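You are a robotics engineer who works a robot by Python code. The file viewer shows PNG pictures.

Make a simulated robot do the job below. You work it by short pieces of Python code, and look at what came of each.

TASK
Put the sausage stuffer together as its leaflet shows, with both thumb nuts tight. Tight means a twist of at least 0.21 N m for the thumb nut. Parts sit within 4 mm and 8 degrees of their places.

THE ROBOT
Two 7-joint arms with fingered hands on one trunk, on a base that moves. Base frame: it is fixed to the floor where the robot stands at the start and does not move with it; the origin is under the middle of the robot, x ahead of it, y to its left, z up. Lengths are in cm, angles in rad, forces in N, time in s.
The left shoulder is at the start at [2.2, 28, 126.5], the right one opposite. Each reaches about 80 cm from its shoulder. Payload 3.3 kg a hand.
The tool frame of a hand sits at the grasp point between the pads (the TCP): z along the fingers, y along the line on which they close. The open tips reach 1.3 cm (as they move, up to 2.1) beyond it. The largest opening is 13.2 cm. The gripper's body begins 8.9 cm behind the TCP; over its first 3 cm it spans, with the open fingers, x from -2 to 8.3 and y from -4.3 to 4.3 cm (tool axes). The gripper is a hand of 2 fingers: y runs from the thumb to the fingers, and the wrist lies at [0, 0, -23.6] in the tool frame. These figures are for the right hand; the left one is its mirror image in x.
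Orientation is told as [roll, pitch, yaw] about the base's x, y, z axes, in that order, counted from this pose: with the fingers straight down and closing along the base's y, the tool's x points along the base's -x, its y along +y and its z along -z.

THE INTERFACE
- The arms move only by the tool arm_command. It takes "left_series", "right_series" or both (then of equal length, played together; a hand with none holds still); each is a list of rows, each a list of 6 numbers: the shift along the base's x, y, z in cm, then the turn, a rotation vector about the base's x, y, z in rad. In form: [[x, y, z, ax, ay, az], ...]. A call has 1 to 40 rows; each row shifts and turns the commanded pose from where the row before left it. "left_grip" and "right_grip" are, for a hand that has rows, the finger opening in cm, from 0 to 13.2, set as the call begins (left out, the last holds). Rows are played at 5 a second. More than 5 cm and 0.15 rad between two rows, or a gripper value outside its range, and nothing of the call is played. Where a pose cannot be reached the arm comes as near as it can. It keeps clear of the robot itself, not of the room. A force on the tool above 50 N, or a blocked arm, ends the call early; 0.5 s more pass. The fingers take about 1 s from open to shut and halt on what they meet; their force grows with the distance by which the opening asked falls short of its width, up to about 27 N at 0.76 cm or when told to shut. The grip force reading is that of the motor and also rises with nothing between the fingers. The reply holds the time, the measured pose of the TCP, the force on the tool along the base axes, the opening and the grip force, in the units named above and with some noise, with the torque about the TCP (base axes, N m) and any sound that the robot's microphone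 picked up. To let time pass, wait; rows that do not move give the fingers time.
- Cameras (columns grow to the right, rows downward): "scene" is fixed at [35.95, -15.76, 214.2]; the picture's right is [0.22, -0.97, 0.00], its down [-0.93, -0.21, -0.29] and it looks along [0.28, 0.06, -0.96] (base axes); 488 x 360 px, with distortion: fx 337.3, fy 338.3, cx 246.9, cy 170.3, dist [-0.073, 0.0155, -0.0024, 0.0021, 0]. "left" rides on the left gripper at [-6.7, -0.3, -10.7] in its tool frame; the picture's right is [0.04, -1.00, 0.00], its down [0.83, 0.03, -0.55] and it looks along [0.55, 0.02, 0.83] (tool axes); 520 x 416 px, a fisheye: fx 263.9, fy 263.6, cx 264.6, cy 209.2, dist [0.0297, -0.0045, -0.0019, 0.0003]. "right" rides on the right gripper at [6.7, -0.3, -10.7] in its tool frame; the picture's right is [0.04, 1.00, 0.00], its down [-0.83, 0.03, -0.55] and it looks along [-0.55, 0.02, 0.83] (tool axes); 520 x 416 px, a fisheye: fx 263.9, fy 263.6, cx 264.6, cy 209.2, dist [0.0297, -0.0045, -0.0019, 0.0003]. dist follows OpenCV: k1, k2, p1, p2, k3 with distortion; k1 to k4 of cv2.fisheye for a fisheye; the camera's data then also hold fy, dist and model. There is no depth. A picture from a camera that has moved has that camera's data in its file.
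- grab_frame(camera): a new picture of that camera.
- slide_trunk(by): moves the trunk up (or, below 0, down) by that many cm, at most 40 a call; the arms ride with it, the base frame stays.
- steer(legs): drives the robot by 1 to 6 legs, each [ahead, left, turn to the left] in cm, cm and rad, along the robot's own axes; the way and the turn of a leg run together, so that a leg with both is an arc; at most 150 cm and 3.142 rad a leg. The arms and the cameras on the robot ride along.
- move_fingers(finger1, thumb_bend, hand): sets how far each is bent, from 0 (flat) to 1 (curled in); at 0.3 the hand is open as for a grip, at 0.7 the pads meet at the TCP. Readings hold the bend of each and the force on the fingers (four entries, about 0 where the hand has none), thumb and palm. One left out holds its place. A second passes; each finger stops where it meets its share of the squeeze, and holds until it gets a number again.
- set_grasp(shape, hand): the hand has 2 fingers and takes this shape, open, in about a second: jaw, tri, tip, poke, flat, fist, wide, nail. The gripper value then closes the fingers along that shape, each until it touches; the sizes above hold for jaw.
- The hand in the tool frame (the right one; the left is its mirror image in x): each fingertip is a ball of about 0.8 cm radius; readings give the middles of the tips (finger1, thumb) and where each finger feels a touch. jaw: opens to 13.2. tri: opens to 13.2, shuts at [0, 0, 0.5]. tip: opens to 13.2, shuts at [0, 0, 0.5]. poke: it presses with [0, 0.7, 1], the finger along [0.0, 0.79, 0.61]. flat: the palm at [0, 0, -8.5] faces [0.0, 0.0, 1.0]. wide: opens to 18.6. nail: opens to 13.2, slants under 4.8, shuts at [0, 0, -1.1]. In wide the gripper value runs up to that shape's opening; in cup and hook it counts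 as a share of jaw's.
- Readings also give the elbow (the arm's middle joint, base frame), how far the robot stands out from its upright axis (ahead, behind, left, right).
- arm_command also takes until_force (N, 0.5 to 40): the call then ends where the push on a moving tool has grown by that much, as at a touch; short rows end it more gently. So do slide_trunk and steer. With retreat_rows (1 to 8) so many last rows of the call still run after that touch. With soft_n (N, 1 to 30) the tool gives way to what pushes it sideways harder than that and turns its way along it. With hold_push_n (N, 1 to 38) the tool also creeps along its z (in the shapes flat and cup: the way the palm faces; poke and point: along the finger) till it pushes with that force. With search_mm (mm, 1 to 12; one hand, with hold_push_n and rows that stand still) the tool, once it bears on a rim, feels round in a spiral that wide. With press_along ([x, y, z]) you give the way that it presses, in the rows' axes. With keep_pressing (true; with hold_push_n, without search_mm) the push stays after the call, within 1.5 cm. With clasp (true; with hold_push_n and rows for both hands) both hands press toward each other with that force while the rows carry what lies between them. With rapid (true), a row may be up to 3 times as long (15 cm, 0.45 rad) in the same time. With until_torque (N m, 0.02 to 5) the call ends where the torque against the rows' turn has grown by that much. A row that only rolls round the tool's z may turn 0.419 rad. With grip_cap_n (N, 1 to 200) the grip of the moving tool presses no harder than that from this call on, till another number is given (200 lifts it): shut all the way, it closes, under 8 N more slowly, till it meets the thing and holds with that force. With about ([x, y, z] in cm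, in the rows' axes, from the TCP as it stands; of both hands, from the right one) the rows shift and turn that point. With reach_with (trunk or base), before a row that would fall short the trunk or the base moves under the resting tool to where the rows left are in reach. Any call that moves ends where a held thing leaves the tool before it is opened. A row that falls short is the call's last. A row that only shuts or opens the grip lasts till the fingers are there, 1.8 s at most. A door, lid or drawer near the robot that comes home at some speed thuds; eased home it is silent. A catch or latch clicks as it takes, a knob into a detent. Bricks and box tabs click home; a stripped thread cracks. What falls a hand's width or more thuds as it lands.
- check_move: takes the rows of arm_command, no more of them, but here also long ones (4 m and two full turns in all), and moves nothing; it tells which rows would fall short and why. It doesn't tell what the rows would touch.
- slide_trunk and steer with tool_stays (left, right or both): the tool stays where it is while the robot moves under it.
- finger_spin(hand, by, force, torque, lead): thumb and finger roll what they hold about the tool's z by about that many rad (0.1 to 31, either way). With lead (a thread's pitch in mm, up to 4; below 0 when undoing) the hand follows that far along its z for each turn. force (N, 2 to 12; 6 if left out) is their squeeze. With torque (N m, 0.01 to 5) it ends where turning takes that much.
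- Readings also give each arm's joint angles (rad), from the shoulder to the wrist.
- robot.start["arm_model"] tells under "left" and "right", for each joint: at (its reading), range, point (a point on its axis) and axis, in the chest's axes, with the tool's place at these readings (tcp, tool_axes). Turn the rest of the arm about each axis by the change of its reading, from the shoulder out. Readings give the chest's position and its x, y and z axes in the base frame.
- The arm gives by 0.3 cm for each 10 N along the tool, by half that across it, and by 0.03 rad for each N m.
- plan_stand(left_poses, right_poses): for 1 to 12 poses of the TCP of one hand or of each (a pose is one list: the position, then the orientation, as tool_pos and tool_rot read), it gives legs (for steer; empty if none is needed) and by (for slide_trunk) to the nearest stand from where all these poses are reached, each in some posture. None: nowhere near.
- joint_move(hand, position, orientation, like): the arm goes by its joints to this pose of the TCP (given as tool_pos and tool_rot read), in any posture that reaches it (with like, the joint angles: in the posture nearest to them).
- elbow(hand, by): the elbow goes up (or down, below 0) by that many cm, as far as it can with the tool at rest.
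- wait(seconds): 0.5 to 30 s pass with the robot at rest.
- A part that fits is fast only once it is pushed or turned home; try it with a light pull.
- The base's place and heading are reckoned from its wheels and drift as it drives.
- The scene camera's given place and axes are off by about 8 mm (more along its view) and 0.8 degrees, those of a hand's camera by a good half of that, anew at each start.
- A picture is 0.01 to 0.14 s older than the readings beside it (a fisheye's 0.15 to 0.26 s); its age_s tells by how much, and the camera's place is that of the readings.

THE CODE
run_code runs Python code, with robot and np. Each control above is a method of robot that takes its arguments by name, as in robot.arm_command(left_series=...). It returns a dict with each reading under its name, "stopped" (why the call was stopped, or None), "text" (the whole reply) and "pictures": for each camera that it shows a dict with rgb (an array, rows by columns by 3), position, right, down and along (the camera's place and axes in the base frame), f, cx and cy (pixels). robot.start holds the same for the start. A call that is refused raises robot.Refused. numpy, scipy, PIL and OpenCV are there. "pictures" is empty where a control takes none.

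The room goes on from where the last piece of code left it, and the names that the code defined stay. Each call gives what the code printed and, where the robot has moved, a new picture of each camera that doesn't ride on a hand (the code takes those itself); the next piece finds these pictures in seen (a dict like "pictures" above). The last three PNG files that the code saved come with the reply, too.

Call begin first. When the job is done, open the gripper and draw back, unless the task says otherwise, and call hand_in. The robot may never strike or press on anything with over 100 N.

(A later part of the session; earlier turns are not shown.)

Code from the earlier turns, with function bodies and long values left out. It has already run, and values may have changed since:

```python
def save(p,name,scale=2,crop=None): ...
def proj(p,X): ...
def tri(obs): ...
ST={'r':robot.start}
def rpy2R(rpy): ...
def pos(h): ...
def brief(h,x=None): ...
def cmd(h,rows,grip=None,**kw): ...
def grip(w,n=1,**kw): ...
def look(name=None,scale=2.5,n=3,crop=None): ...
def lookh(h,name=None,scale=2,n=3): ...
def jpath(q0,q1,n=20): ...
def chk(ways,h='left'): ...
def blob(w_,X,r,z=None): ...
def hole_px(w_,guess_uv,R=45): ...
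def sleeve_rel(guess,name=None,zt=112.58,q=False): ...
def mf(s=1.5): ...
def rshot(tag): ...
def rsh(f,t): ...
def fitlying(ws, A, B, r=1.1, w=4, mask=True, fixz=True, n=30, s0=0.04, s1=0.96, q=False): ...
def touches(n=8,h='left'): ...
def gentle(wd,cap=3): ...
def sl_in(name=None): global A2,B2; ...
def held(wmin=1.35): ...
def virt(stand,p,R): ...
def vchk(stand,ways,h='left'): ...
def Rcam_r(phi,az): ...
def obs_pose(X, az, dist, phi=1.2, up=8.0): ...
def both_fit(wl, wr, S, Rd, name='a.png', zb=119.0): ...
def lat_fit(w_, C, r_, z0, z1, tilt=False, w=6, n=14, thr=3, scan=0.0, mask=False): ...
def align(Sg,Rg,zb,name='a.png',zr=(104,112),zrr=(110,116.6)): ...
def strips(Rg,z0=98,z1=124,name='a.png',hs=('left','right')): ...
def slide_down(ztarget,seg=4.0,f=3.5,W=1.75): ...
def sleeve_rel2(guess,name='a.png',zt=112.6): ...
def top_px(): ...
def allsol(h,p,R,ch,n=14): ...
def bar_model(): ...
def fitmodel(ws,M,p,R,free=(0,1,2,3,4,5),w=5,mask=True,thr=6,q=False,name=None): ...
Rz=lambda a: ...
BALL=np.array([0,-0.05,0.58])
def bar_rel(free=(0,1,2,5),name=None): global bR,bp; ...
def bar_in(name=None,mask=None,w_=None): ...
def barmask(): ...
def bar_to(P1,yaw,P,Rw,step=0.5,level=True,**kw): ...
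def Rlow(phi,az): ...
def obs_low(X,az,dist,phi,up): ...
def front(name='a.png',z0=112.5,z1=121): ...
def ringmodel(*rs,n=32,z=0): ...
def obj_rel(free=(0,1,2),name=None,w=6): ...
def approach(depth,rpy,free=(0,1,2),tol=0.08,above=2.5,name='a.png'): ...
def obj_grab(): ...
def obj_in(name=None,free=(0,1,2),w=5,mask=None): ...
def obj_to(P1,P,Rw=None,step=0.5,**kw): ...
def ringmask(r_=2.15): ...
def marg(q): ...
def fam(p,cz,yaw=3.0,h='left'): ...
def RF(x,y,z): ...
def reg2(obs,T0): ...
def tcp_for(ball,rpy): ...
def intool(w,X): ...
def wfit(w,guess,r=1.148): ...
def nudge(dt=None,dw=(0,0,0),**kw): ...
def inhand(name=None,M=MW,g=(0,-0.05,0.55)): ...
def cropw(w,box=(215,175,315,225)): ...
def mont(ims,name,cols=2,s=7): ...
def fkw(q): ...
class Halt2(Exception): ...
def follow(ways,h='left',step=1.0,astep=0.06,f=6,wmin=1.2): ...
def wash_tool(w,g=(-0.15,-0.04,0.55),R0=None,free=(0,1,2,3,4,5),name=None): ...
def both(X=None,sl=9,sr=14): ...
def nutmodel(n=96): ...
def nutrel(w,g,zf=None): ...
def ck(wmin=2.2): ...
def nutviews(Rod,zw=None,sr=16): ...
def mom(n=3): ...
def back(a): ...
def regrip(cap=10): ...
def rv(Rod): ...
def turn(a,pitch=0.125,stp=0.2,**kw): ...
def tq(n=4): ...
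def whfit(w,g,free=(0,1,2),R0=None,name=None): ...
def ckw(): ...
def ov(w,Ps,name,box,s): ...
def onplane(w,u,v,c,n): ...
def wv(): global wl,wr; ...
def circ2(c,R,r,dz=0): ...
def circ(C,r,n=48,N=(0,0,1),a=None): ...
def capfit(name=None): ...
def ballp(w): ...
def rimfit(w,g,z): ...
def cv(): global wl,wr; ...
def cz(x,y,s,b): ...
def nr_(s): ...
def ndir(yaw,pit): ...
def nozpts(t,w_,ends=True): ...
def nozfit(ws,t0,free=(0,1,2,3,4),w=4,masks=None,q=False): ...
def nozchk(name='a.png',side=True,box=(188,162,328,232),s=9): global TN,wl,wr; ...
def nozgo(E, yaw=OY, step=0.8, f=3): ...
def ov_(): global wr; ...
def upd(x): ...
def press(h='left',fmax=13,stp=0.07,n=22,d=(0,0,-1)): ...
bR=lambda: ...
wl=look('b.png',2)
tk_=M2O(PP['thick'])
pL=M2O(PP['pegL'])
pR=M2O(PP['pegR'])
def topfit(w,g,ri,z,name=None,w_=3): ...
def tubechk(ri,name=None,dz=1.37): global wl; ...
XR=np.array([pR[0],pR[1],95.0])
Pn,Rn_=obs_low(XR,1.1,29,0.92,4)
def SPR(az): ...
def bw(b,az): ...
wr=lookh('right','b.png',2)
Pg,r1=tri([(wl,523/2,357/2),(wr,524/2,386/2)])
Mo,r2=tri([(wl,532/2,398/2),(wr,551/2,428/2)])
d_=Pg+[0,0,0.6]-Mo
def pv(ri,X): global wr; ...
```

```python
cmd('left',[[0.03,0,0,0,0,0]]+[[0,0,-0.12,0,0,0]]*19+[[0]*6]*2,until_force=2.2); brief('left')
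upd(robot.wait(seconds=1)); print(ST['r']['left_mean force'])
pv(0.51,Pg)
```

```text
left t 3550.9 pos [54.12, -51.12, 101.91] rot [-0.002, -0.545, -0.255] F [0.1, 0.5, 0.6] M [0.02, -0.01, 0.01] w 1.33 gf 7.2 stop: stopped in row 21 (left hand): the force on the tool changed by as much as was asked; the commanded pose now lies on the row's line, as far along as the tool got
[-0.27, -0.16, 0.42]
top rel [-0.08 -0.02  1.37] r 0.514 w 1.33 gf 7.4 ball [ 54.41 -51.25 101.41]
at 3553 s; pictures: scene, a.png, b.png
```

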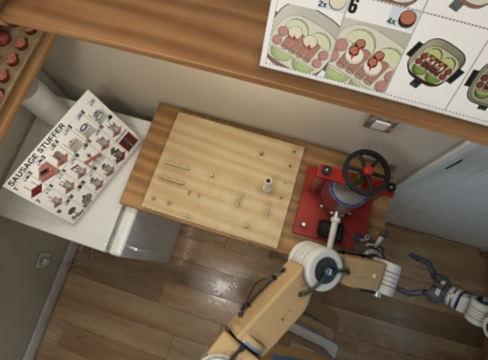

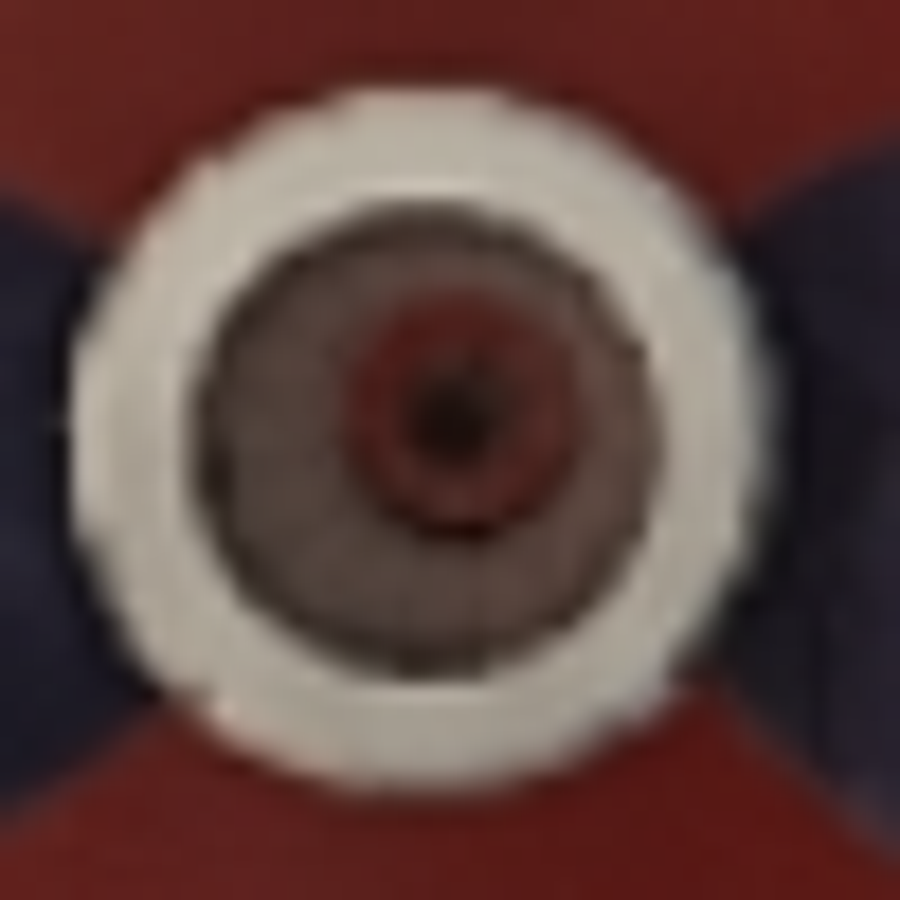

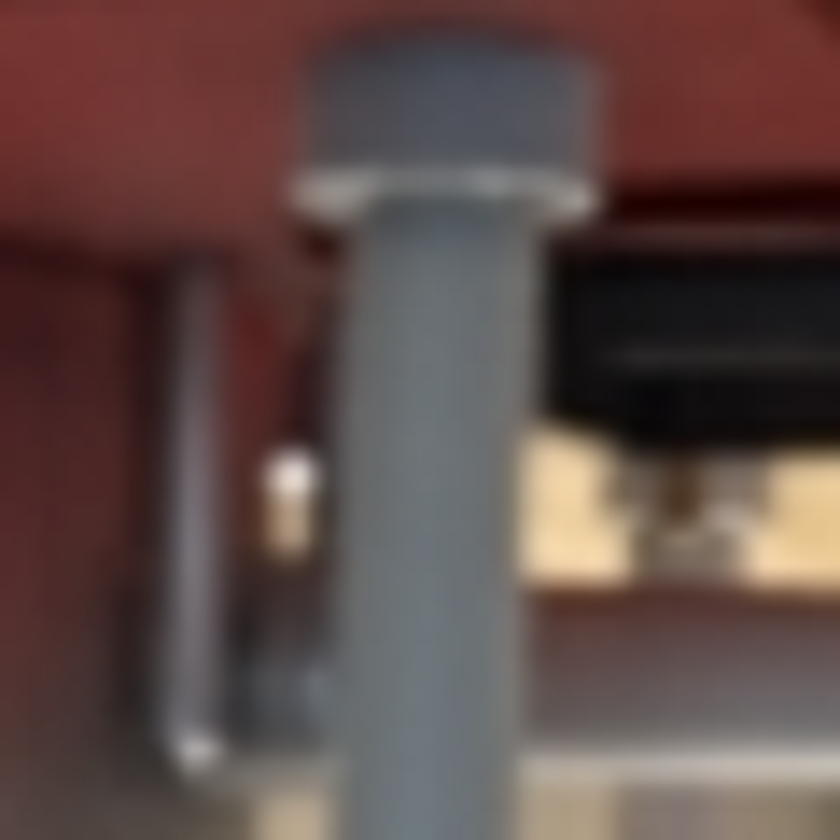

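```python
grip(1.8,3); grip(2.8,3); brief('left')
cmd('left',[[0,0,0.4,0,0,0]]*8+[[0]*6]*2,until_force=2.5)
w_=look(None); b=ballp(w_); zi=topfit(w_,b,0.51,102.8,'a.png',w_=5)
d_=zi[:3]-b
cmd('left',[[d_[0],d_[1],0,0,0,0]]+[[0]*6]*5,grip=0,grip_cap_n=8); brief('left')
cmd('left',[[0,0,-0.1,0,0,0]]*12+[[0]*6]*2,until_force=2.2); brief('left')
wr=lookh('right',None); save(wr,'b.png',6,crop=(200,150,340,330))
```

```text
left t 3555.4 pos [54.13, -51.12, 101.91] rot [-0.002, -0.545, -0.255] F [0.1, 0.1, 0.4] M [0.02, 0.0, 0.01] w 2.83 gf 0.2 stop: None
top [ 54.401 -51.247 102.8     0.508] rel ball [ 0.07  0.05 -1.71]
left t 3560.3 pos [54.06, -51.17, 105.01] rot [-0.002, -0.545, -0.255] F [0.3, 0.3, 0.2] M [0.0, 0.01, -0.01] w 0.0 gf 7.8 stop: None
left t 3562.9 pos [54.15, -51.08, 104.29] rot [-0.002, -0.545, -0.255] F [-0.1, -0.1, 0.7] M [0.02, 0.01, 0.02] w 0.0 gf 8.3 stop: stopped in row 11 (left hand): the force on the tool changed by as much as was asked; the commanded pose now lies on the row's line, as far along as the tool got
at 3563 s; pictures: scene, a.png, b.png
```

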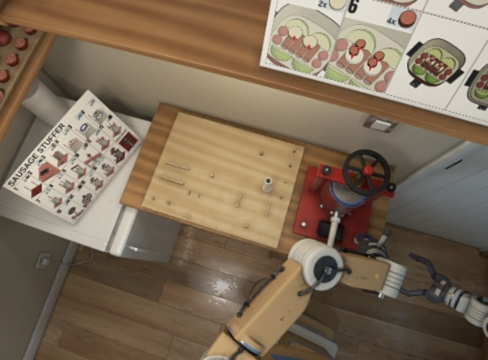

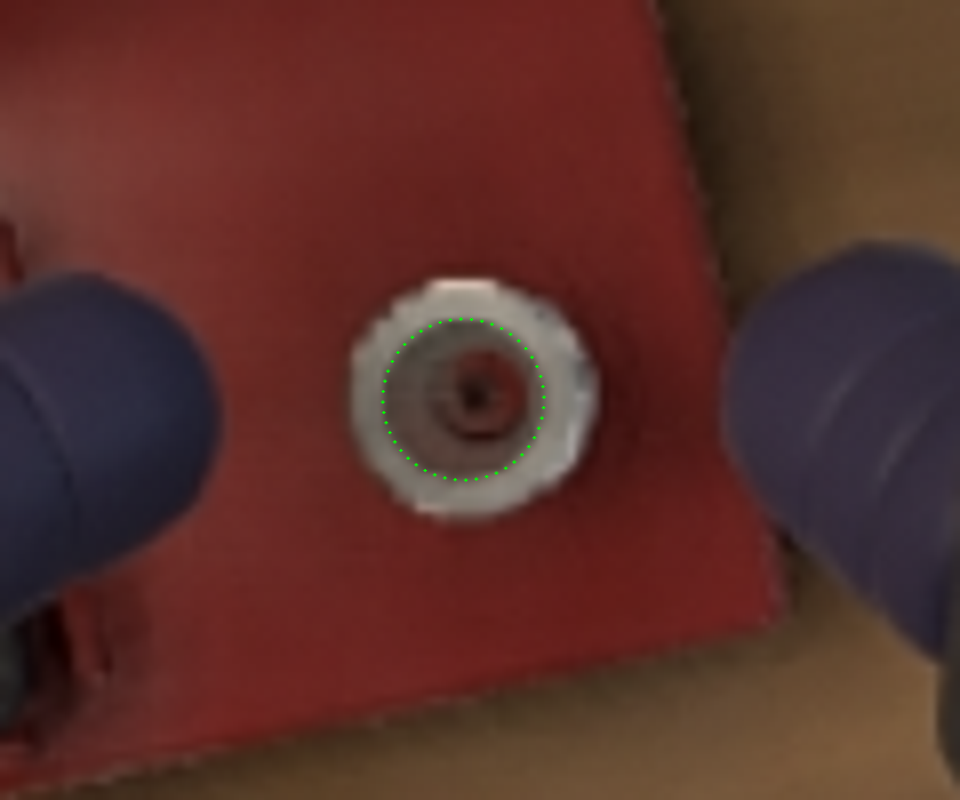

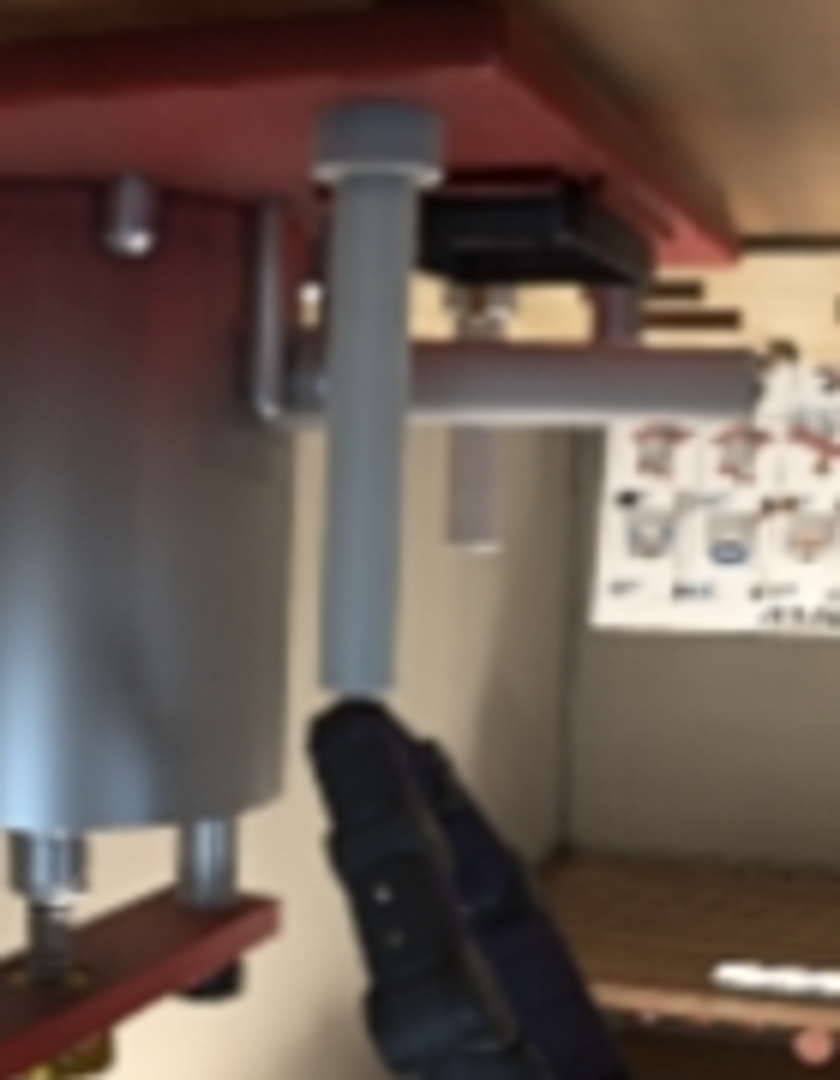

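```python
def press2(fmax=10.5,stp=0.06,n=16):
    out=[];z0=pos('left')[2]
    for k in range(n):
        cmd('left',[[0,0,-stp,0,0,0]]+[[0]*6]*3); F=np.array(ST['r']['left_mean force']); out.append(round(float(F[2]),1))
        if F[2]>fmax or ST['r']['stopped'] or np.hypot(F[0],F[1])>2.5 or z0-pos('left')[2]>0.45: break
    print('push',out,'F',F,'pos',pos('left'),'touch',ST['r'].get('left_touch'))
press2()
wr=lookh('right',None); save(wr,'b.png',4,crop=(200,150,340,330))
cmd('left',[[0,0,0.12,0,0,0]]*7+[[0,0,0.5,0,0,0]]*6+[[0]*6]*2); grip(4.5,4); brief('left')
wl=look('a.png',2); wr=lookh('right',None); save(wr,'c.png',4,crop=(200,150,340,330))
```

```text
push [1.3, 3.6, 6.3, 5.9, 6.6, 8.5, 10.7] F [-0.81 -0.72 10.68] pos [ 54.19 -51.19 104.17] touch [None, [0.31, -0.27, 0.81]]
left t 3575.8 pos [54.29, -50.97, 107.57] rot [-0.003, -0.543, -0.255] F [-0.3, 0.3, -0.2] M [0.03, 0.01, -0.02] w 4.42 gf 0.1 stop: None
at 3577 s; pictures: scene, b.png, a.png, c.png
```

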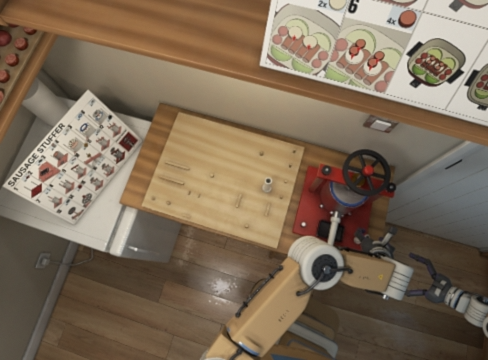

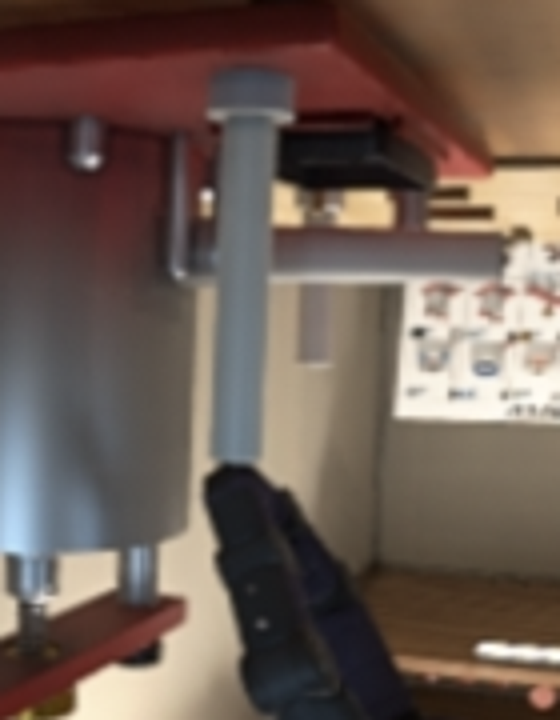

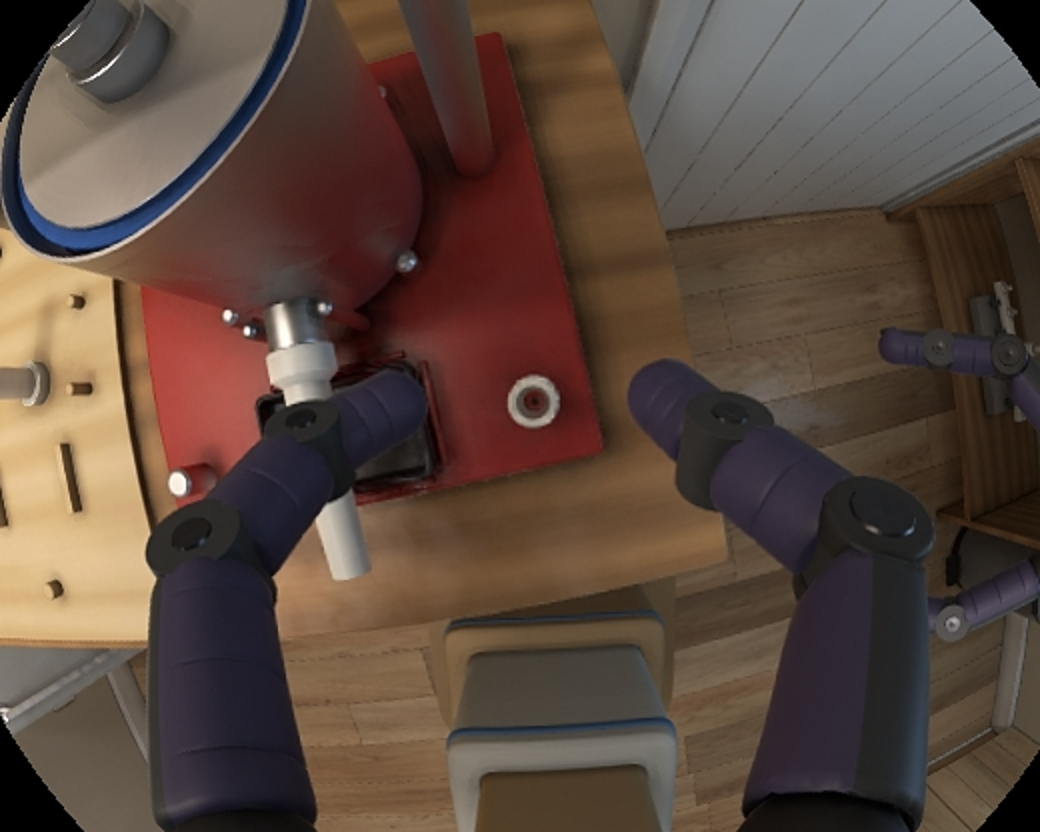

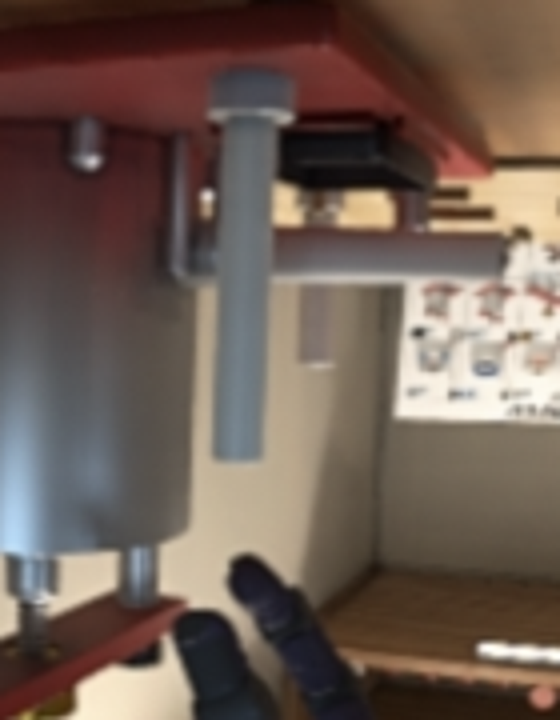

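```python
tk2=tk_+[-0.6,0,0]
follow([bw([54.5,-48,110],-0.2),bw([55,-35,110],0.0),bw([57,-22,109],0.2),bw(tk2+[0,0,5],0.3)],step=2,astep=0.06,f=5,wmin=0); cmd('left',[[0]*6]*3,grip=4.2); brief('left')
w1=look('a.png',2)
zi=topfit(w1,ballp(w1),0.9,101.75,'b.png',w_=7)
```

```text
left t 3596.9 pos [66.53, -16.28, 107.11] rot [0.001, -0.531, 0.297] F [-0.5, -0.3, 1.1] M [-0.02, -0.02, 0.01] w 4.12 gf 0.1 stop: None
top [ 66.776 -16.205 101.75    0.896] rel ball [-0.05  0.04 -4.86]
at 3597 s; pictures: scene, a.png, b.png
```

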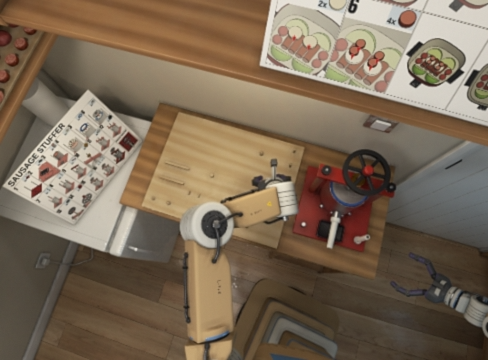

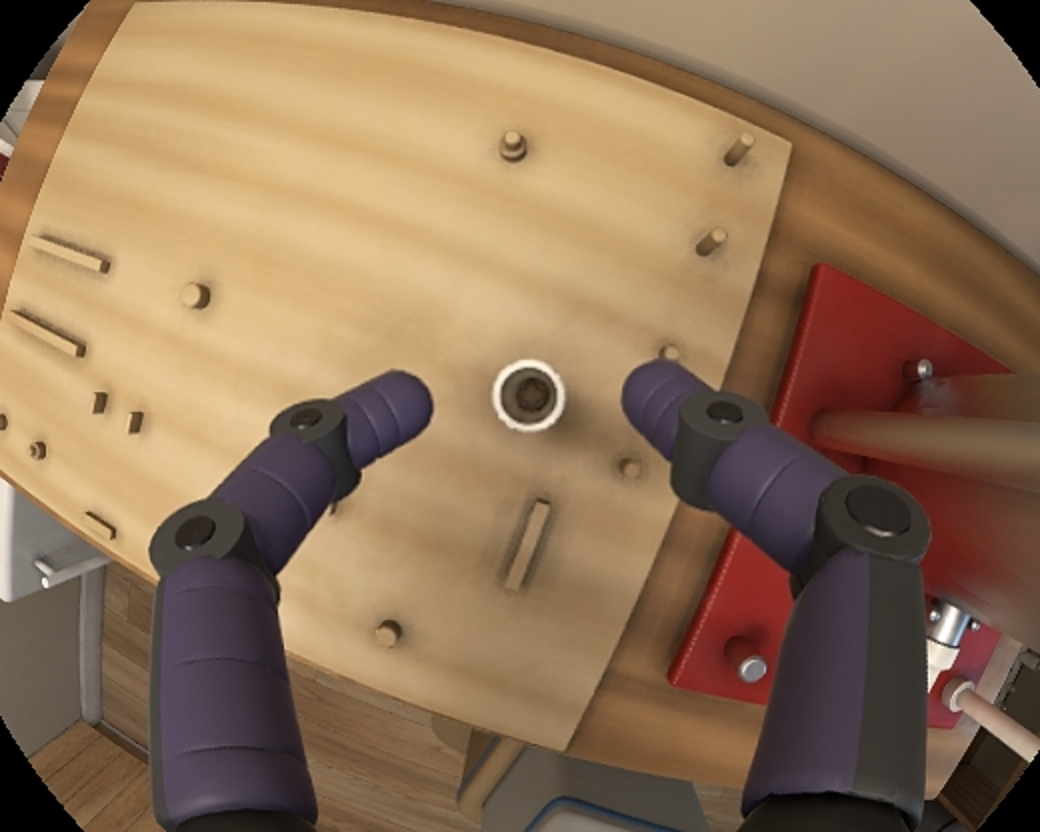

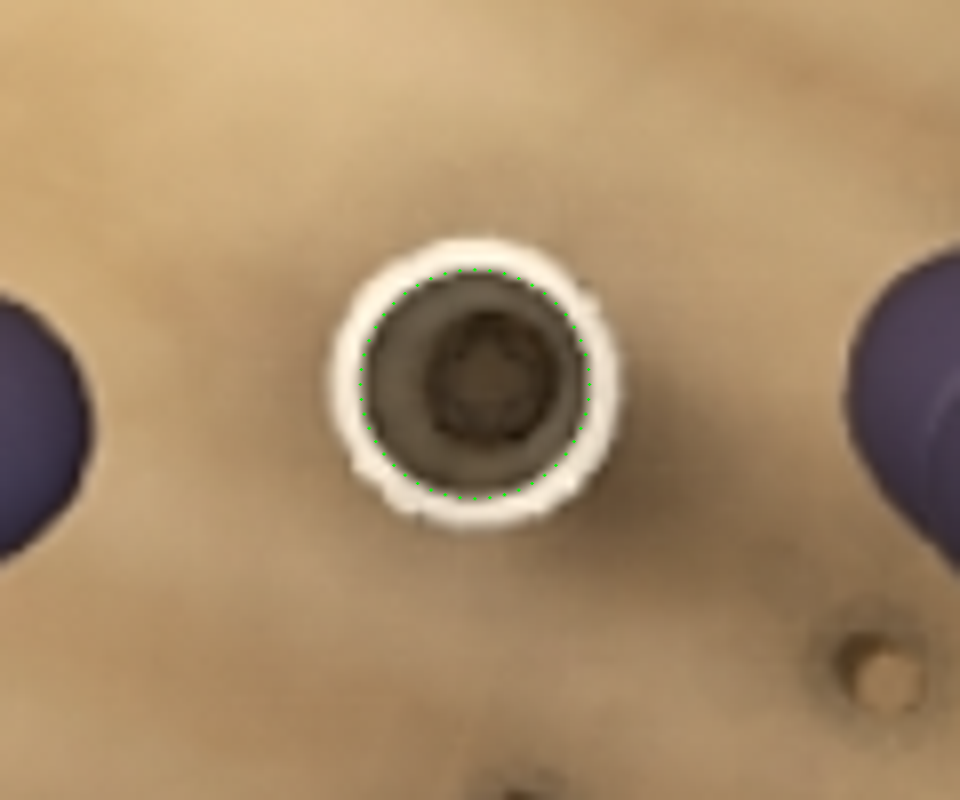

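```python
d_=zi[:3]+[0,0,1.3]-ballp(w1)
cmd('left',[list(d_/5)+[0,0,0]]*5+[[0]*6]*2,until_force=3)
w2=look(None); zi2=topfit(w2,zi,0.9,101.75)
d_=zi2[:3]+[0,0,-1.5]-ballp(w2)
cmd('left',[[d_[0],d_[1],0,0,0,0]]+[[0,0,d_[2]/7,0,0,0]]*7+[[0]*6]*2,grip=3.5,until_force=2.5); brief('left')
w3=look(None); zi3=topfit(w3,zi2,0.9,101.75,'b.png',w_=5)
```

```text
top [ 66.766 -16.196 101.75    0.912] rel ball [-0.07  0.1  -1.55]
left t 3602.2 pos [66.52, -16.24, 100.56] rot [0.001, -0.531, 0.297] F [0.5, -0.6, 0.3] M [0.03, 0.05, 0.01] w 3.55 gf 0.2 stop: None
top [ 66.75  -16.172 101.75    0.902] rel ball [-0.07  0.02  1.72]
at 3603 s; pictures: scene, b.png
```

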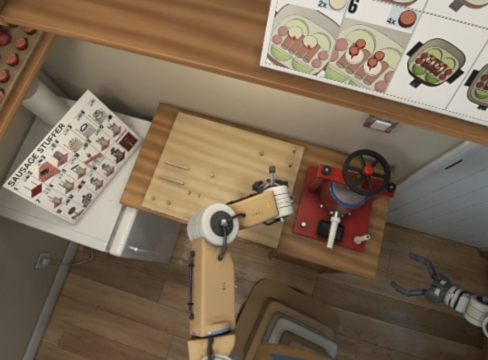

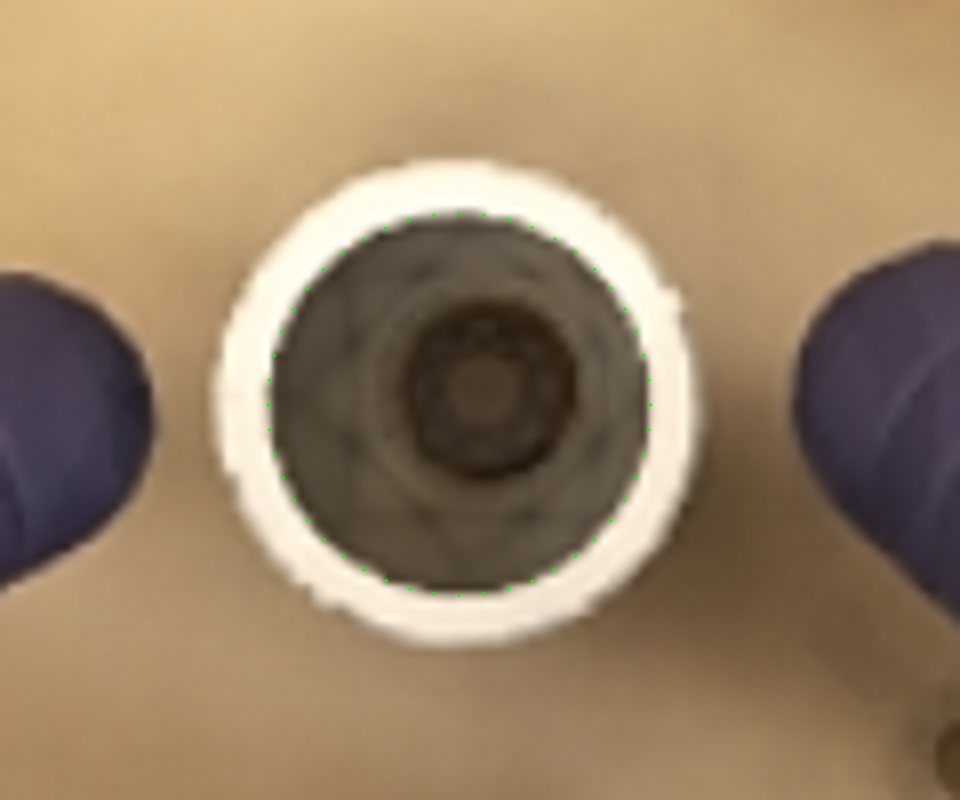

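```python
cmd('left',[[-0.04,0.02,0,0,0,0]]+[[0]*6]*2)
gentle(2.3); brief('left'); touches(3)
TR=[np.array([-0.03,0.0,1.7])]
for c_ in (5,7):
    grip(0,4,grip_cap_n=c_); touches(2); tubechk(0.9,'b.png')
```

```text
left t 3607.9 pos [66.32, -16.25, 100.67] rot [0.001, -0.531, 0.297] F [0.5, 0.7, -0.2] M [0.0, -0.01, 0.02] w 1.53 gf 2.5 stop: None
touch [[-0.02, 1.23, 0.63], [-0.03, -1.01, 0.49]] tips [[0.04, 1.86, 0.59], [-0.06, -1.62, 0.53]] w 1.53 ff 4.1 4.2 F [-0.24, -0.08, -0.23]
touch [[-0.03, 1.2, 0.59], [-0.05, -1.02, 0.54]] tips [[0.04, 1.74, 0.57], [-0.06, -1.62, 0.53]] w 1.46 ff 5.7 5.6 F [-0.16, -0.02, 0.03]
top rel [0.04 0.15 1.7 ] r 0.895 w 1.46 gf 4.8 ball [ 66.64 -16.21 100.16]
touch [[0.02, 1.21, 0.52], [0.03, -0.98, 0.42]] tips [[0.05, 1.74, 0.51], [-0.06, -1.62, 0.53]] w 1.57 ff 7.5 7.6 F [-0.41, 0.07, 0.04]
top rel [0.02 0.18 1.7 ] r 0.897 w 1.57 gf 7.0 ball [ 66.64 -16.2  100.15]
at 3614 s; pictures: scene, b.png
```

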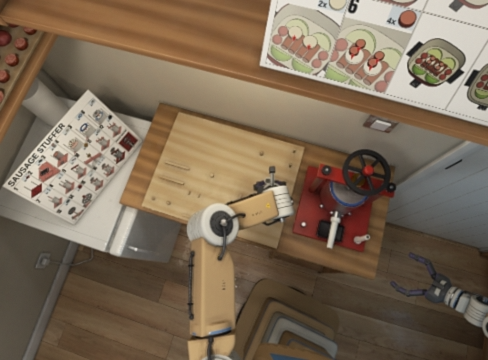

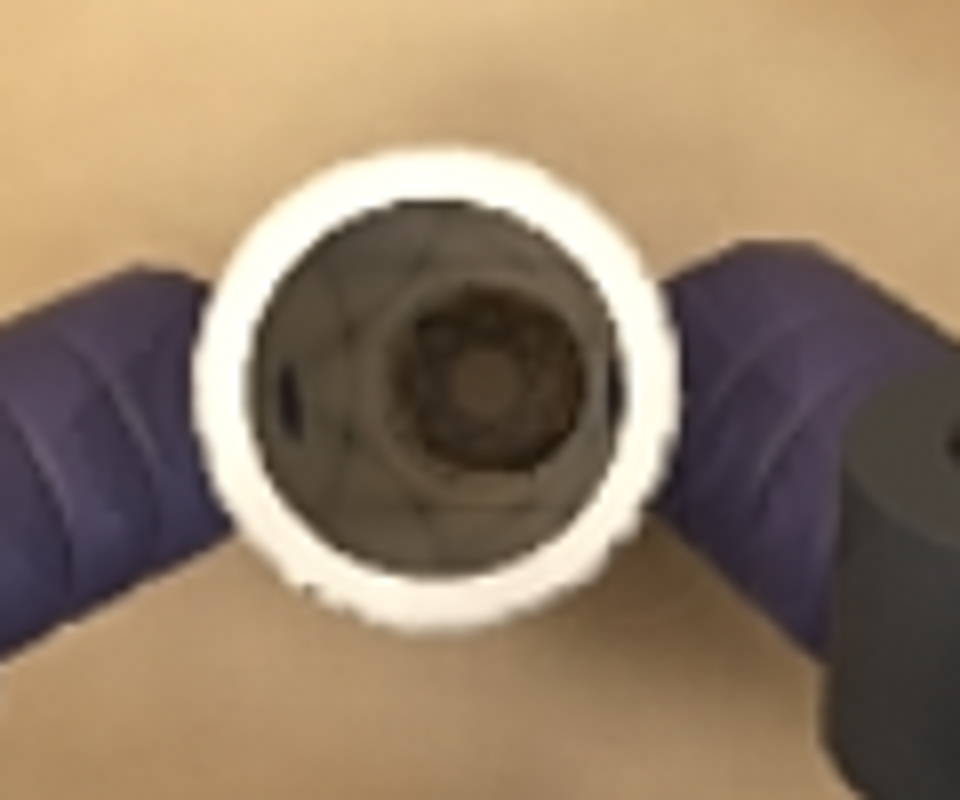

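```python
cmd('left',[[0,0,0.2,0,0,0]]*4+[[0]*6]*2,until_force=2.5); brief('left'); tubechk(0.9)
upd(robot.wait(seconds=8)); print(ST['r']['left_mean force']); tubechk(0.9); ck(1.2); touches(2)
cmd('left',[[0,0,0.3,0,0,0]]*15+[[0]*6]*2,until_force=2.5); brief('left'); tubechk(0.9,'b.png')
XL=np.array([pL[0],pL[1],95.0])
for az,dist in ((0.55,29),(0.4,29),(0.7,30)):
    Pn2,Rn2=obs_low(XL,az,dist,0.92,4.5); print(az,Pn2.round(1),end=' ')
    chk([(Pn+[-6,-1,3],Rn_),(Pn2+[-4,-4,3],Rn2),(Pn2,Rn2)],'right')
```

```text
left t 3615.6 pos [66.47, -16.27, 101.49] rot [0.002, -0.531, 0.297] F [-0.2, 0.2, -0.3] M [-0.01, 0.01, 0.0] w 1.57 gf 7.1 stop: None
top rel [-0.07  0.15  1.7 ] r 0.899 w 1.57 gf 7.0 ball [ 66.76 -16.21 100.99]
[-0.09, -0.02, -0.25]
top rel [-0.06  0.09  1.7 ] r 0.899 w 1.64 gf 6.8 ball [ 66.76 -16.22 100.98]
touch [[0.0, 1.09, 0.51], [0.01, -0.96, 0.5]] tips [[0.05, 1.74, 0.51], [-0.06, -1.62, 0.53]] w 1.64 ff 7.8 7.8 F [-0.09, 0.06, -0.22]
left t 3629.2 pos [66.34, -16.29, 105.87] rot [0.002, -0.531, 0.297] F [-0.8, -0.3, 0.3] M [0.0, -0.02, 0.02] w 1.64 gf 7.2 stop: None
top rel [-0.03  0.02  1.7 ] r 0.898 w 1.64 gf 7.0 ball [ 66.65 -16.26 105.36]
0.55 [ 41.7 -39.7  98.3] every row is in reach
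0.4 [ 40.7 -37.4  98.3] every row is in reach
0.7 [ 42.4 -42.3  98.3] every row is in reach
at 3630 s; pictures: scene, b.png
```

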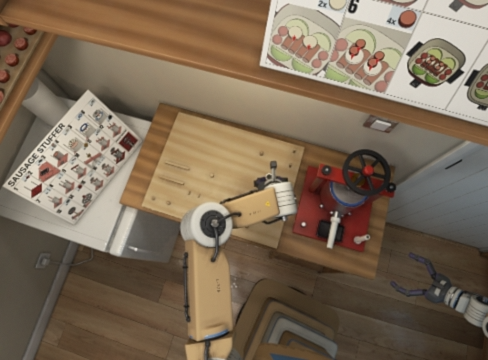

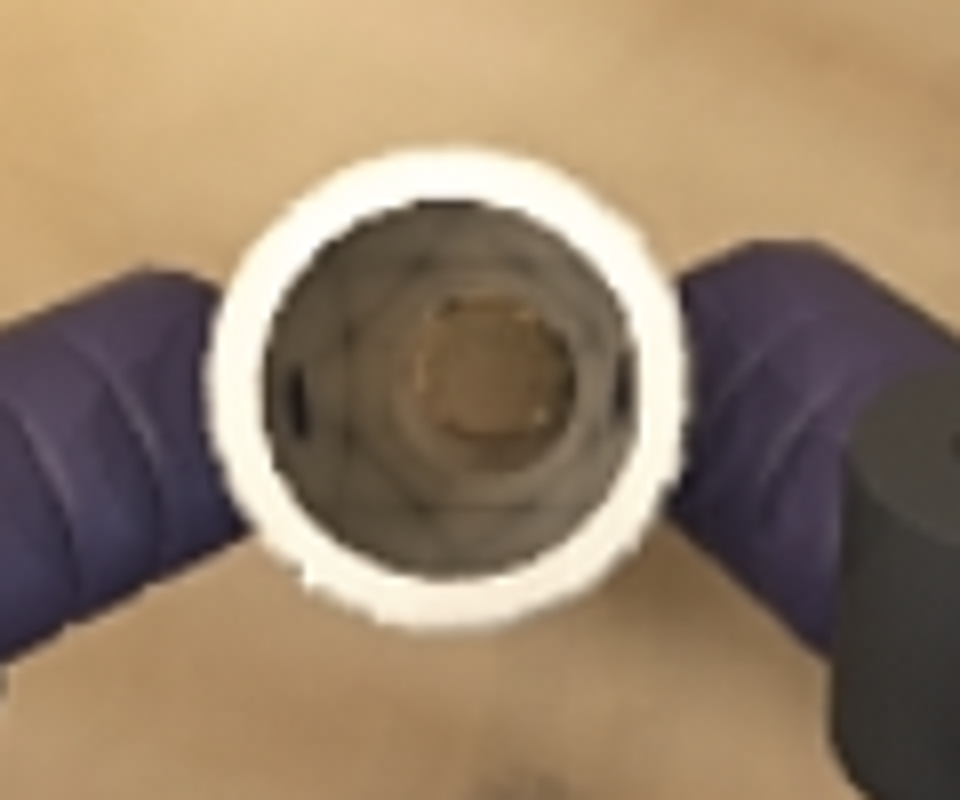

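```python
Pn2,Rn2=obs_low(XL,0.55,30,0.92,4.5)
follow([(Pn+[-7,-1,3],Rn_),(Pn2+[-4,-4,3],Rn2),(Pn2,Rn2)],'right',step=2,astep=0.08,f=6,wmin=0); brief('right')
cmd('left',[[0,0,0.3,0,0,0]]*4+[[0]*6],until_force=2.5)
follow([bw([63,-18,106.8],0.25),bw([57,-24,106.8],0.0),bw([pL[0]-2.3,pL[1]+0.6,106.5],-0.2)],step=0.8,astep=0.03,f=4,wmin=1.2); cmd('left',[[0]*6]*2)
tubechk(0.9); save(wl,'a.png',2); wr=lookh('right','b.png',2)
```

```text
right t 3646.3 pos [40.87, -40.32, 98.49] rot [0.002, -0.92, 0.549] F [-0.2, -0.1, -0.9] M [-0.01, 0.03, 0.02] w 9.73 gf 0.0 stop: None
top rel [ 0.08 -0.    1.7 ] r 0.89 w 1.65 gf 7.2 ball [ 53.63 -30.43 106.8 ]
at 3659 s; pictures: scene, a.png, b.png
```

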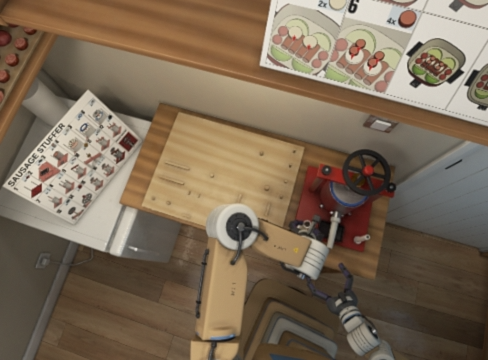

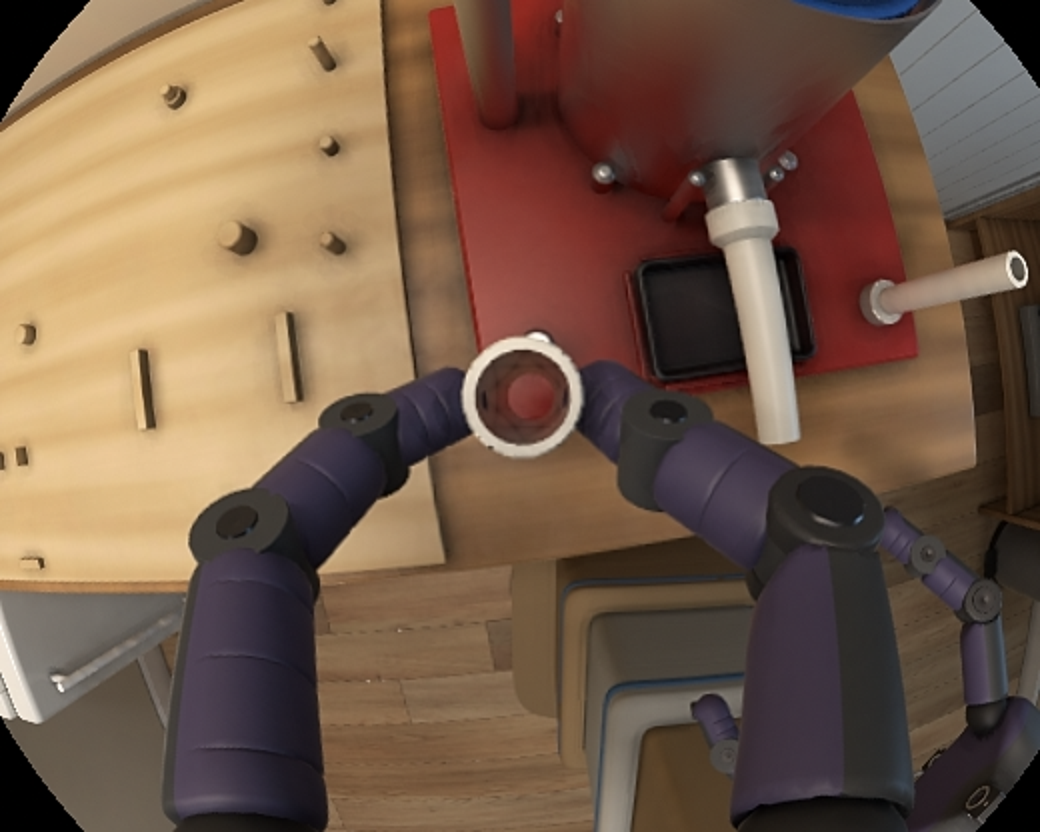

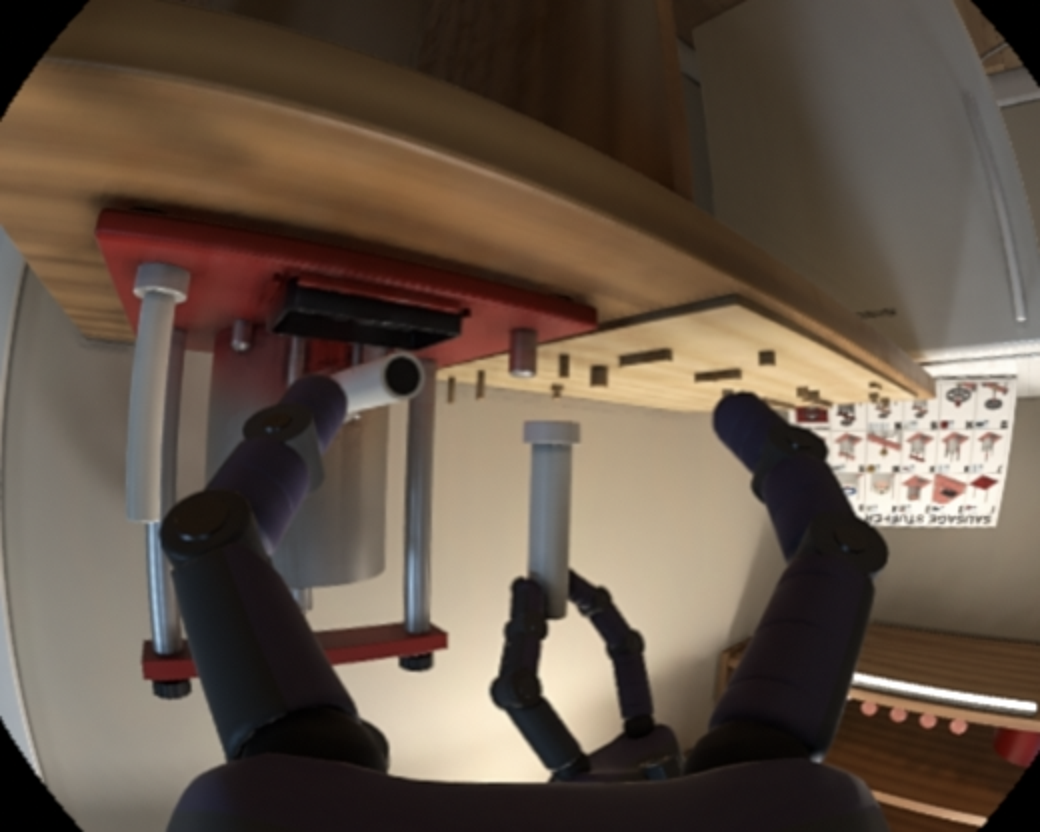

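```python
Pg,r1=tri([(wl,538/2,344/2),(wr,523/2,374/2)]); Mo,r2=tri([(wl,531/2,396/2),(wr,552/2,423/2)]); print(Pg,r1,Mo,r2,'ball',ballp(wl))
d_=Pg+[0,0,0.6]-Mo
cmd('left',[[d_[0]/4,d_[1]/4,0,0,0,0]]*4+[[0,0,d_[2]/6,0,0,0]]*6+[[0]*6]*3,until_force=2.5); brief('left')
def pv(ri,X):
    global wr
    tubechk(ri); save(wl,'a.png',13,crop=(228,163,298,233)); wr=lookh('right',None); u=np.array(proj(wr,X)).reshape(2).astype(int); save(wr,'b.png',14,crop=(u[0]-30,u[1]-32,u[0]+30,u[1]+28))
pv(0.9,Pg)
```

```text
[ 55.81 -31.22  94.81] [0.09, 0.09] [ 53.66 -30.47  97.69] [0.01, 0.01] ball [ 53.63  -30.428 106.801]
left t 3661.9 pos [55.54, -31.37, 104.89] rot [0.0, -0.536, -0.199] F [-1.3, -0.1, -0.8] M [0.0, 0.03, 0.0] w 1.62 gf 7.3 stop: None
top rel [0.13 0.01 1.7 ] r 0.898 w 1.62 gf 6.9 ball [ 55.83 -31.48 104.39]
at 3663 s; pictures: scene, a.png, b.png
```

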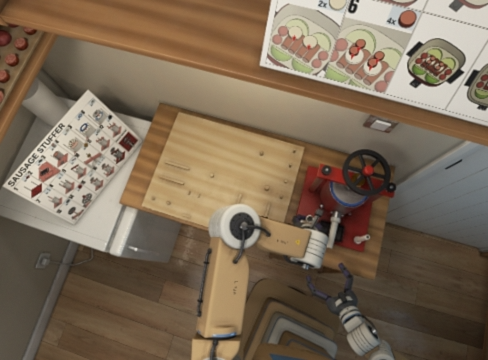

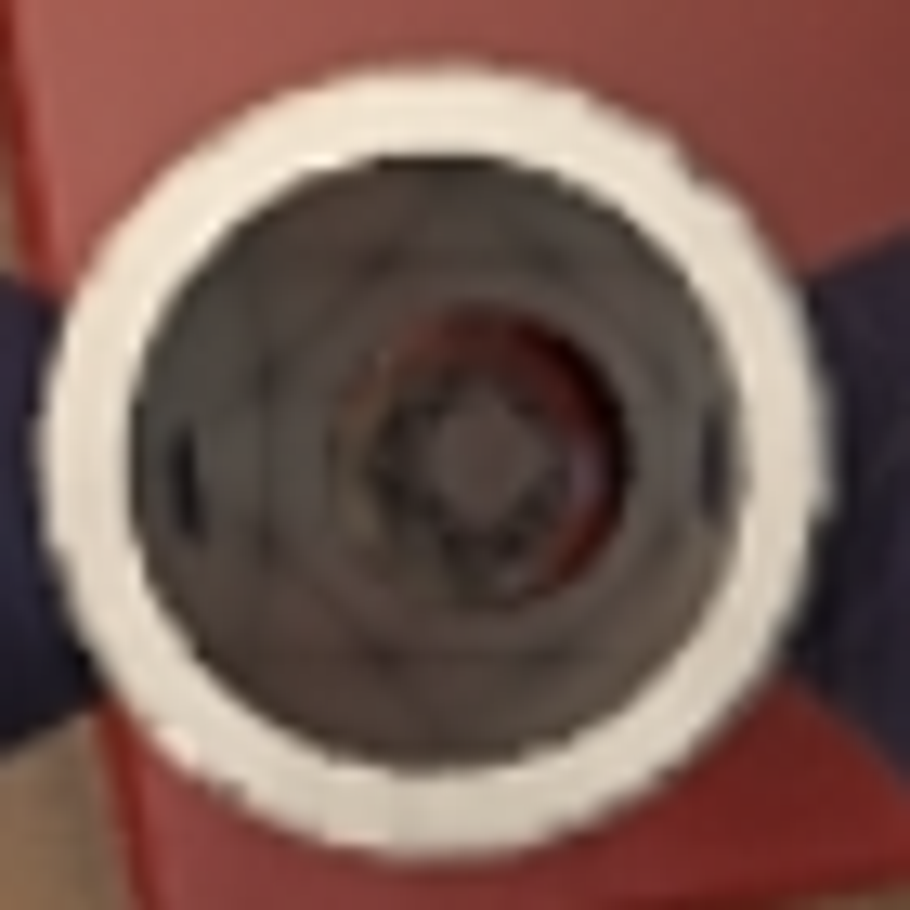

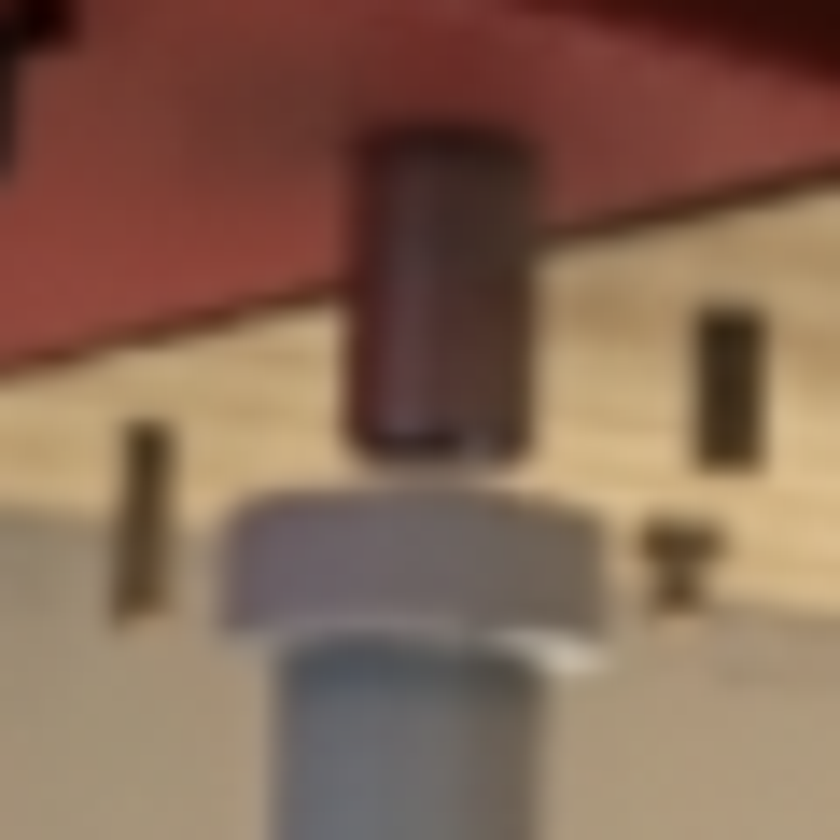

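```python
cmd('left',[[-0.1,0.12,0,0,0,0]]+[[0]*6]*2,until_force=2.5)
cmd('left',[[0,0,-0.12,0,0,0]]*10+[[0]*6]*2,until_force=2.3); brief('left')
pv(0.9,Pg)
```

```text
left t 3666.3 pos [55.28, -31.2, 103.7] rot [0.0, -0.536, -0.199] F [-0.7, 0.0, 0.0] M [-0.01, -0.02, 0.01] w 1.62 gf 7.2 stop: None
top rel [0.06 0.01 1.7 ] r 0.896 w 1.62 gf 6.9 ball [ 55.56 -31.31 103.19]
at 3667 s; pictures: scene, a.png, b.png
```

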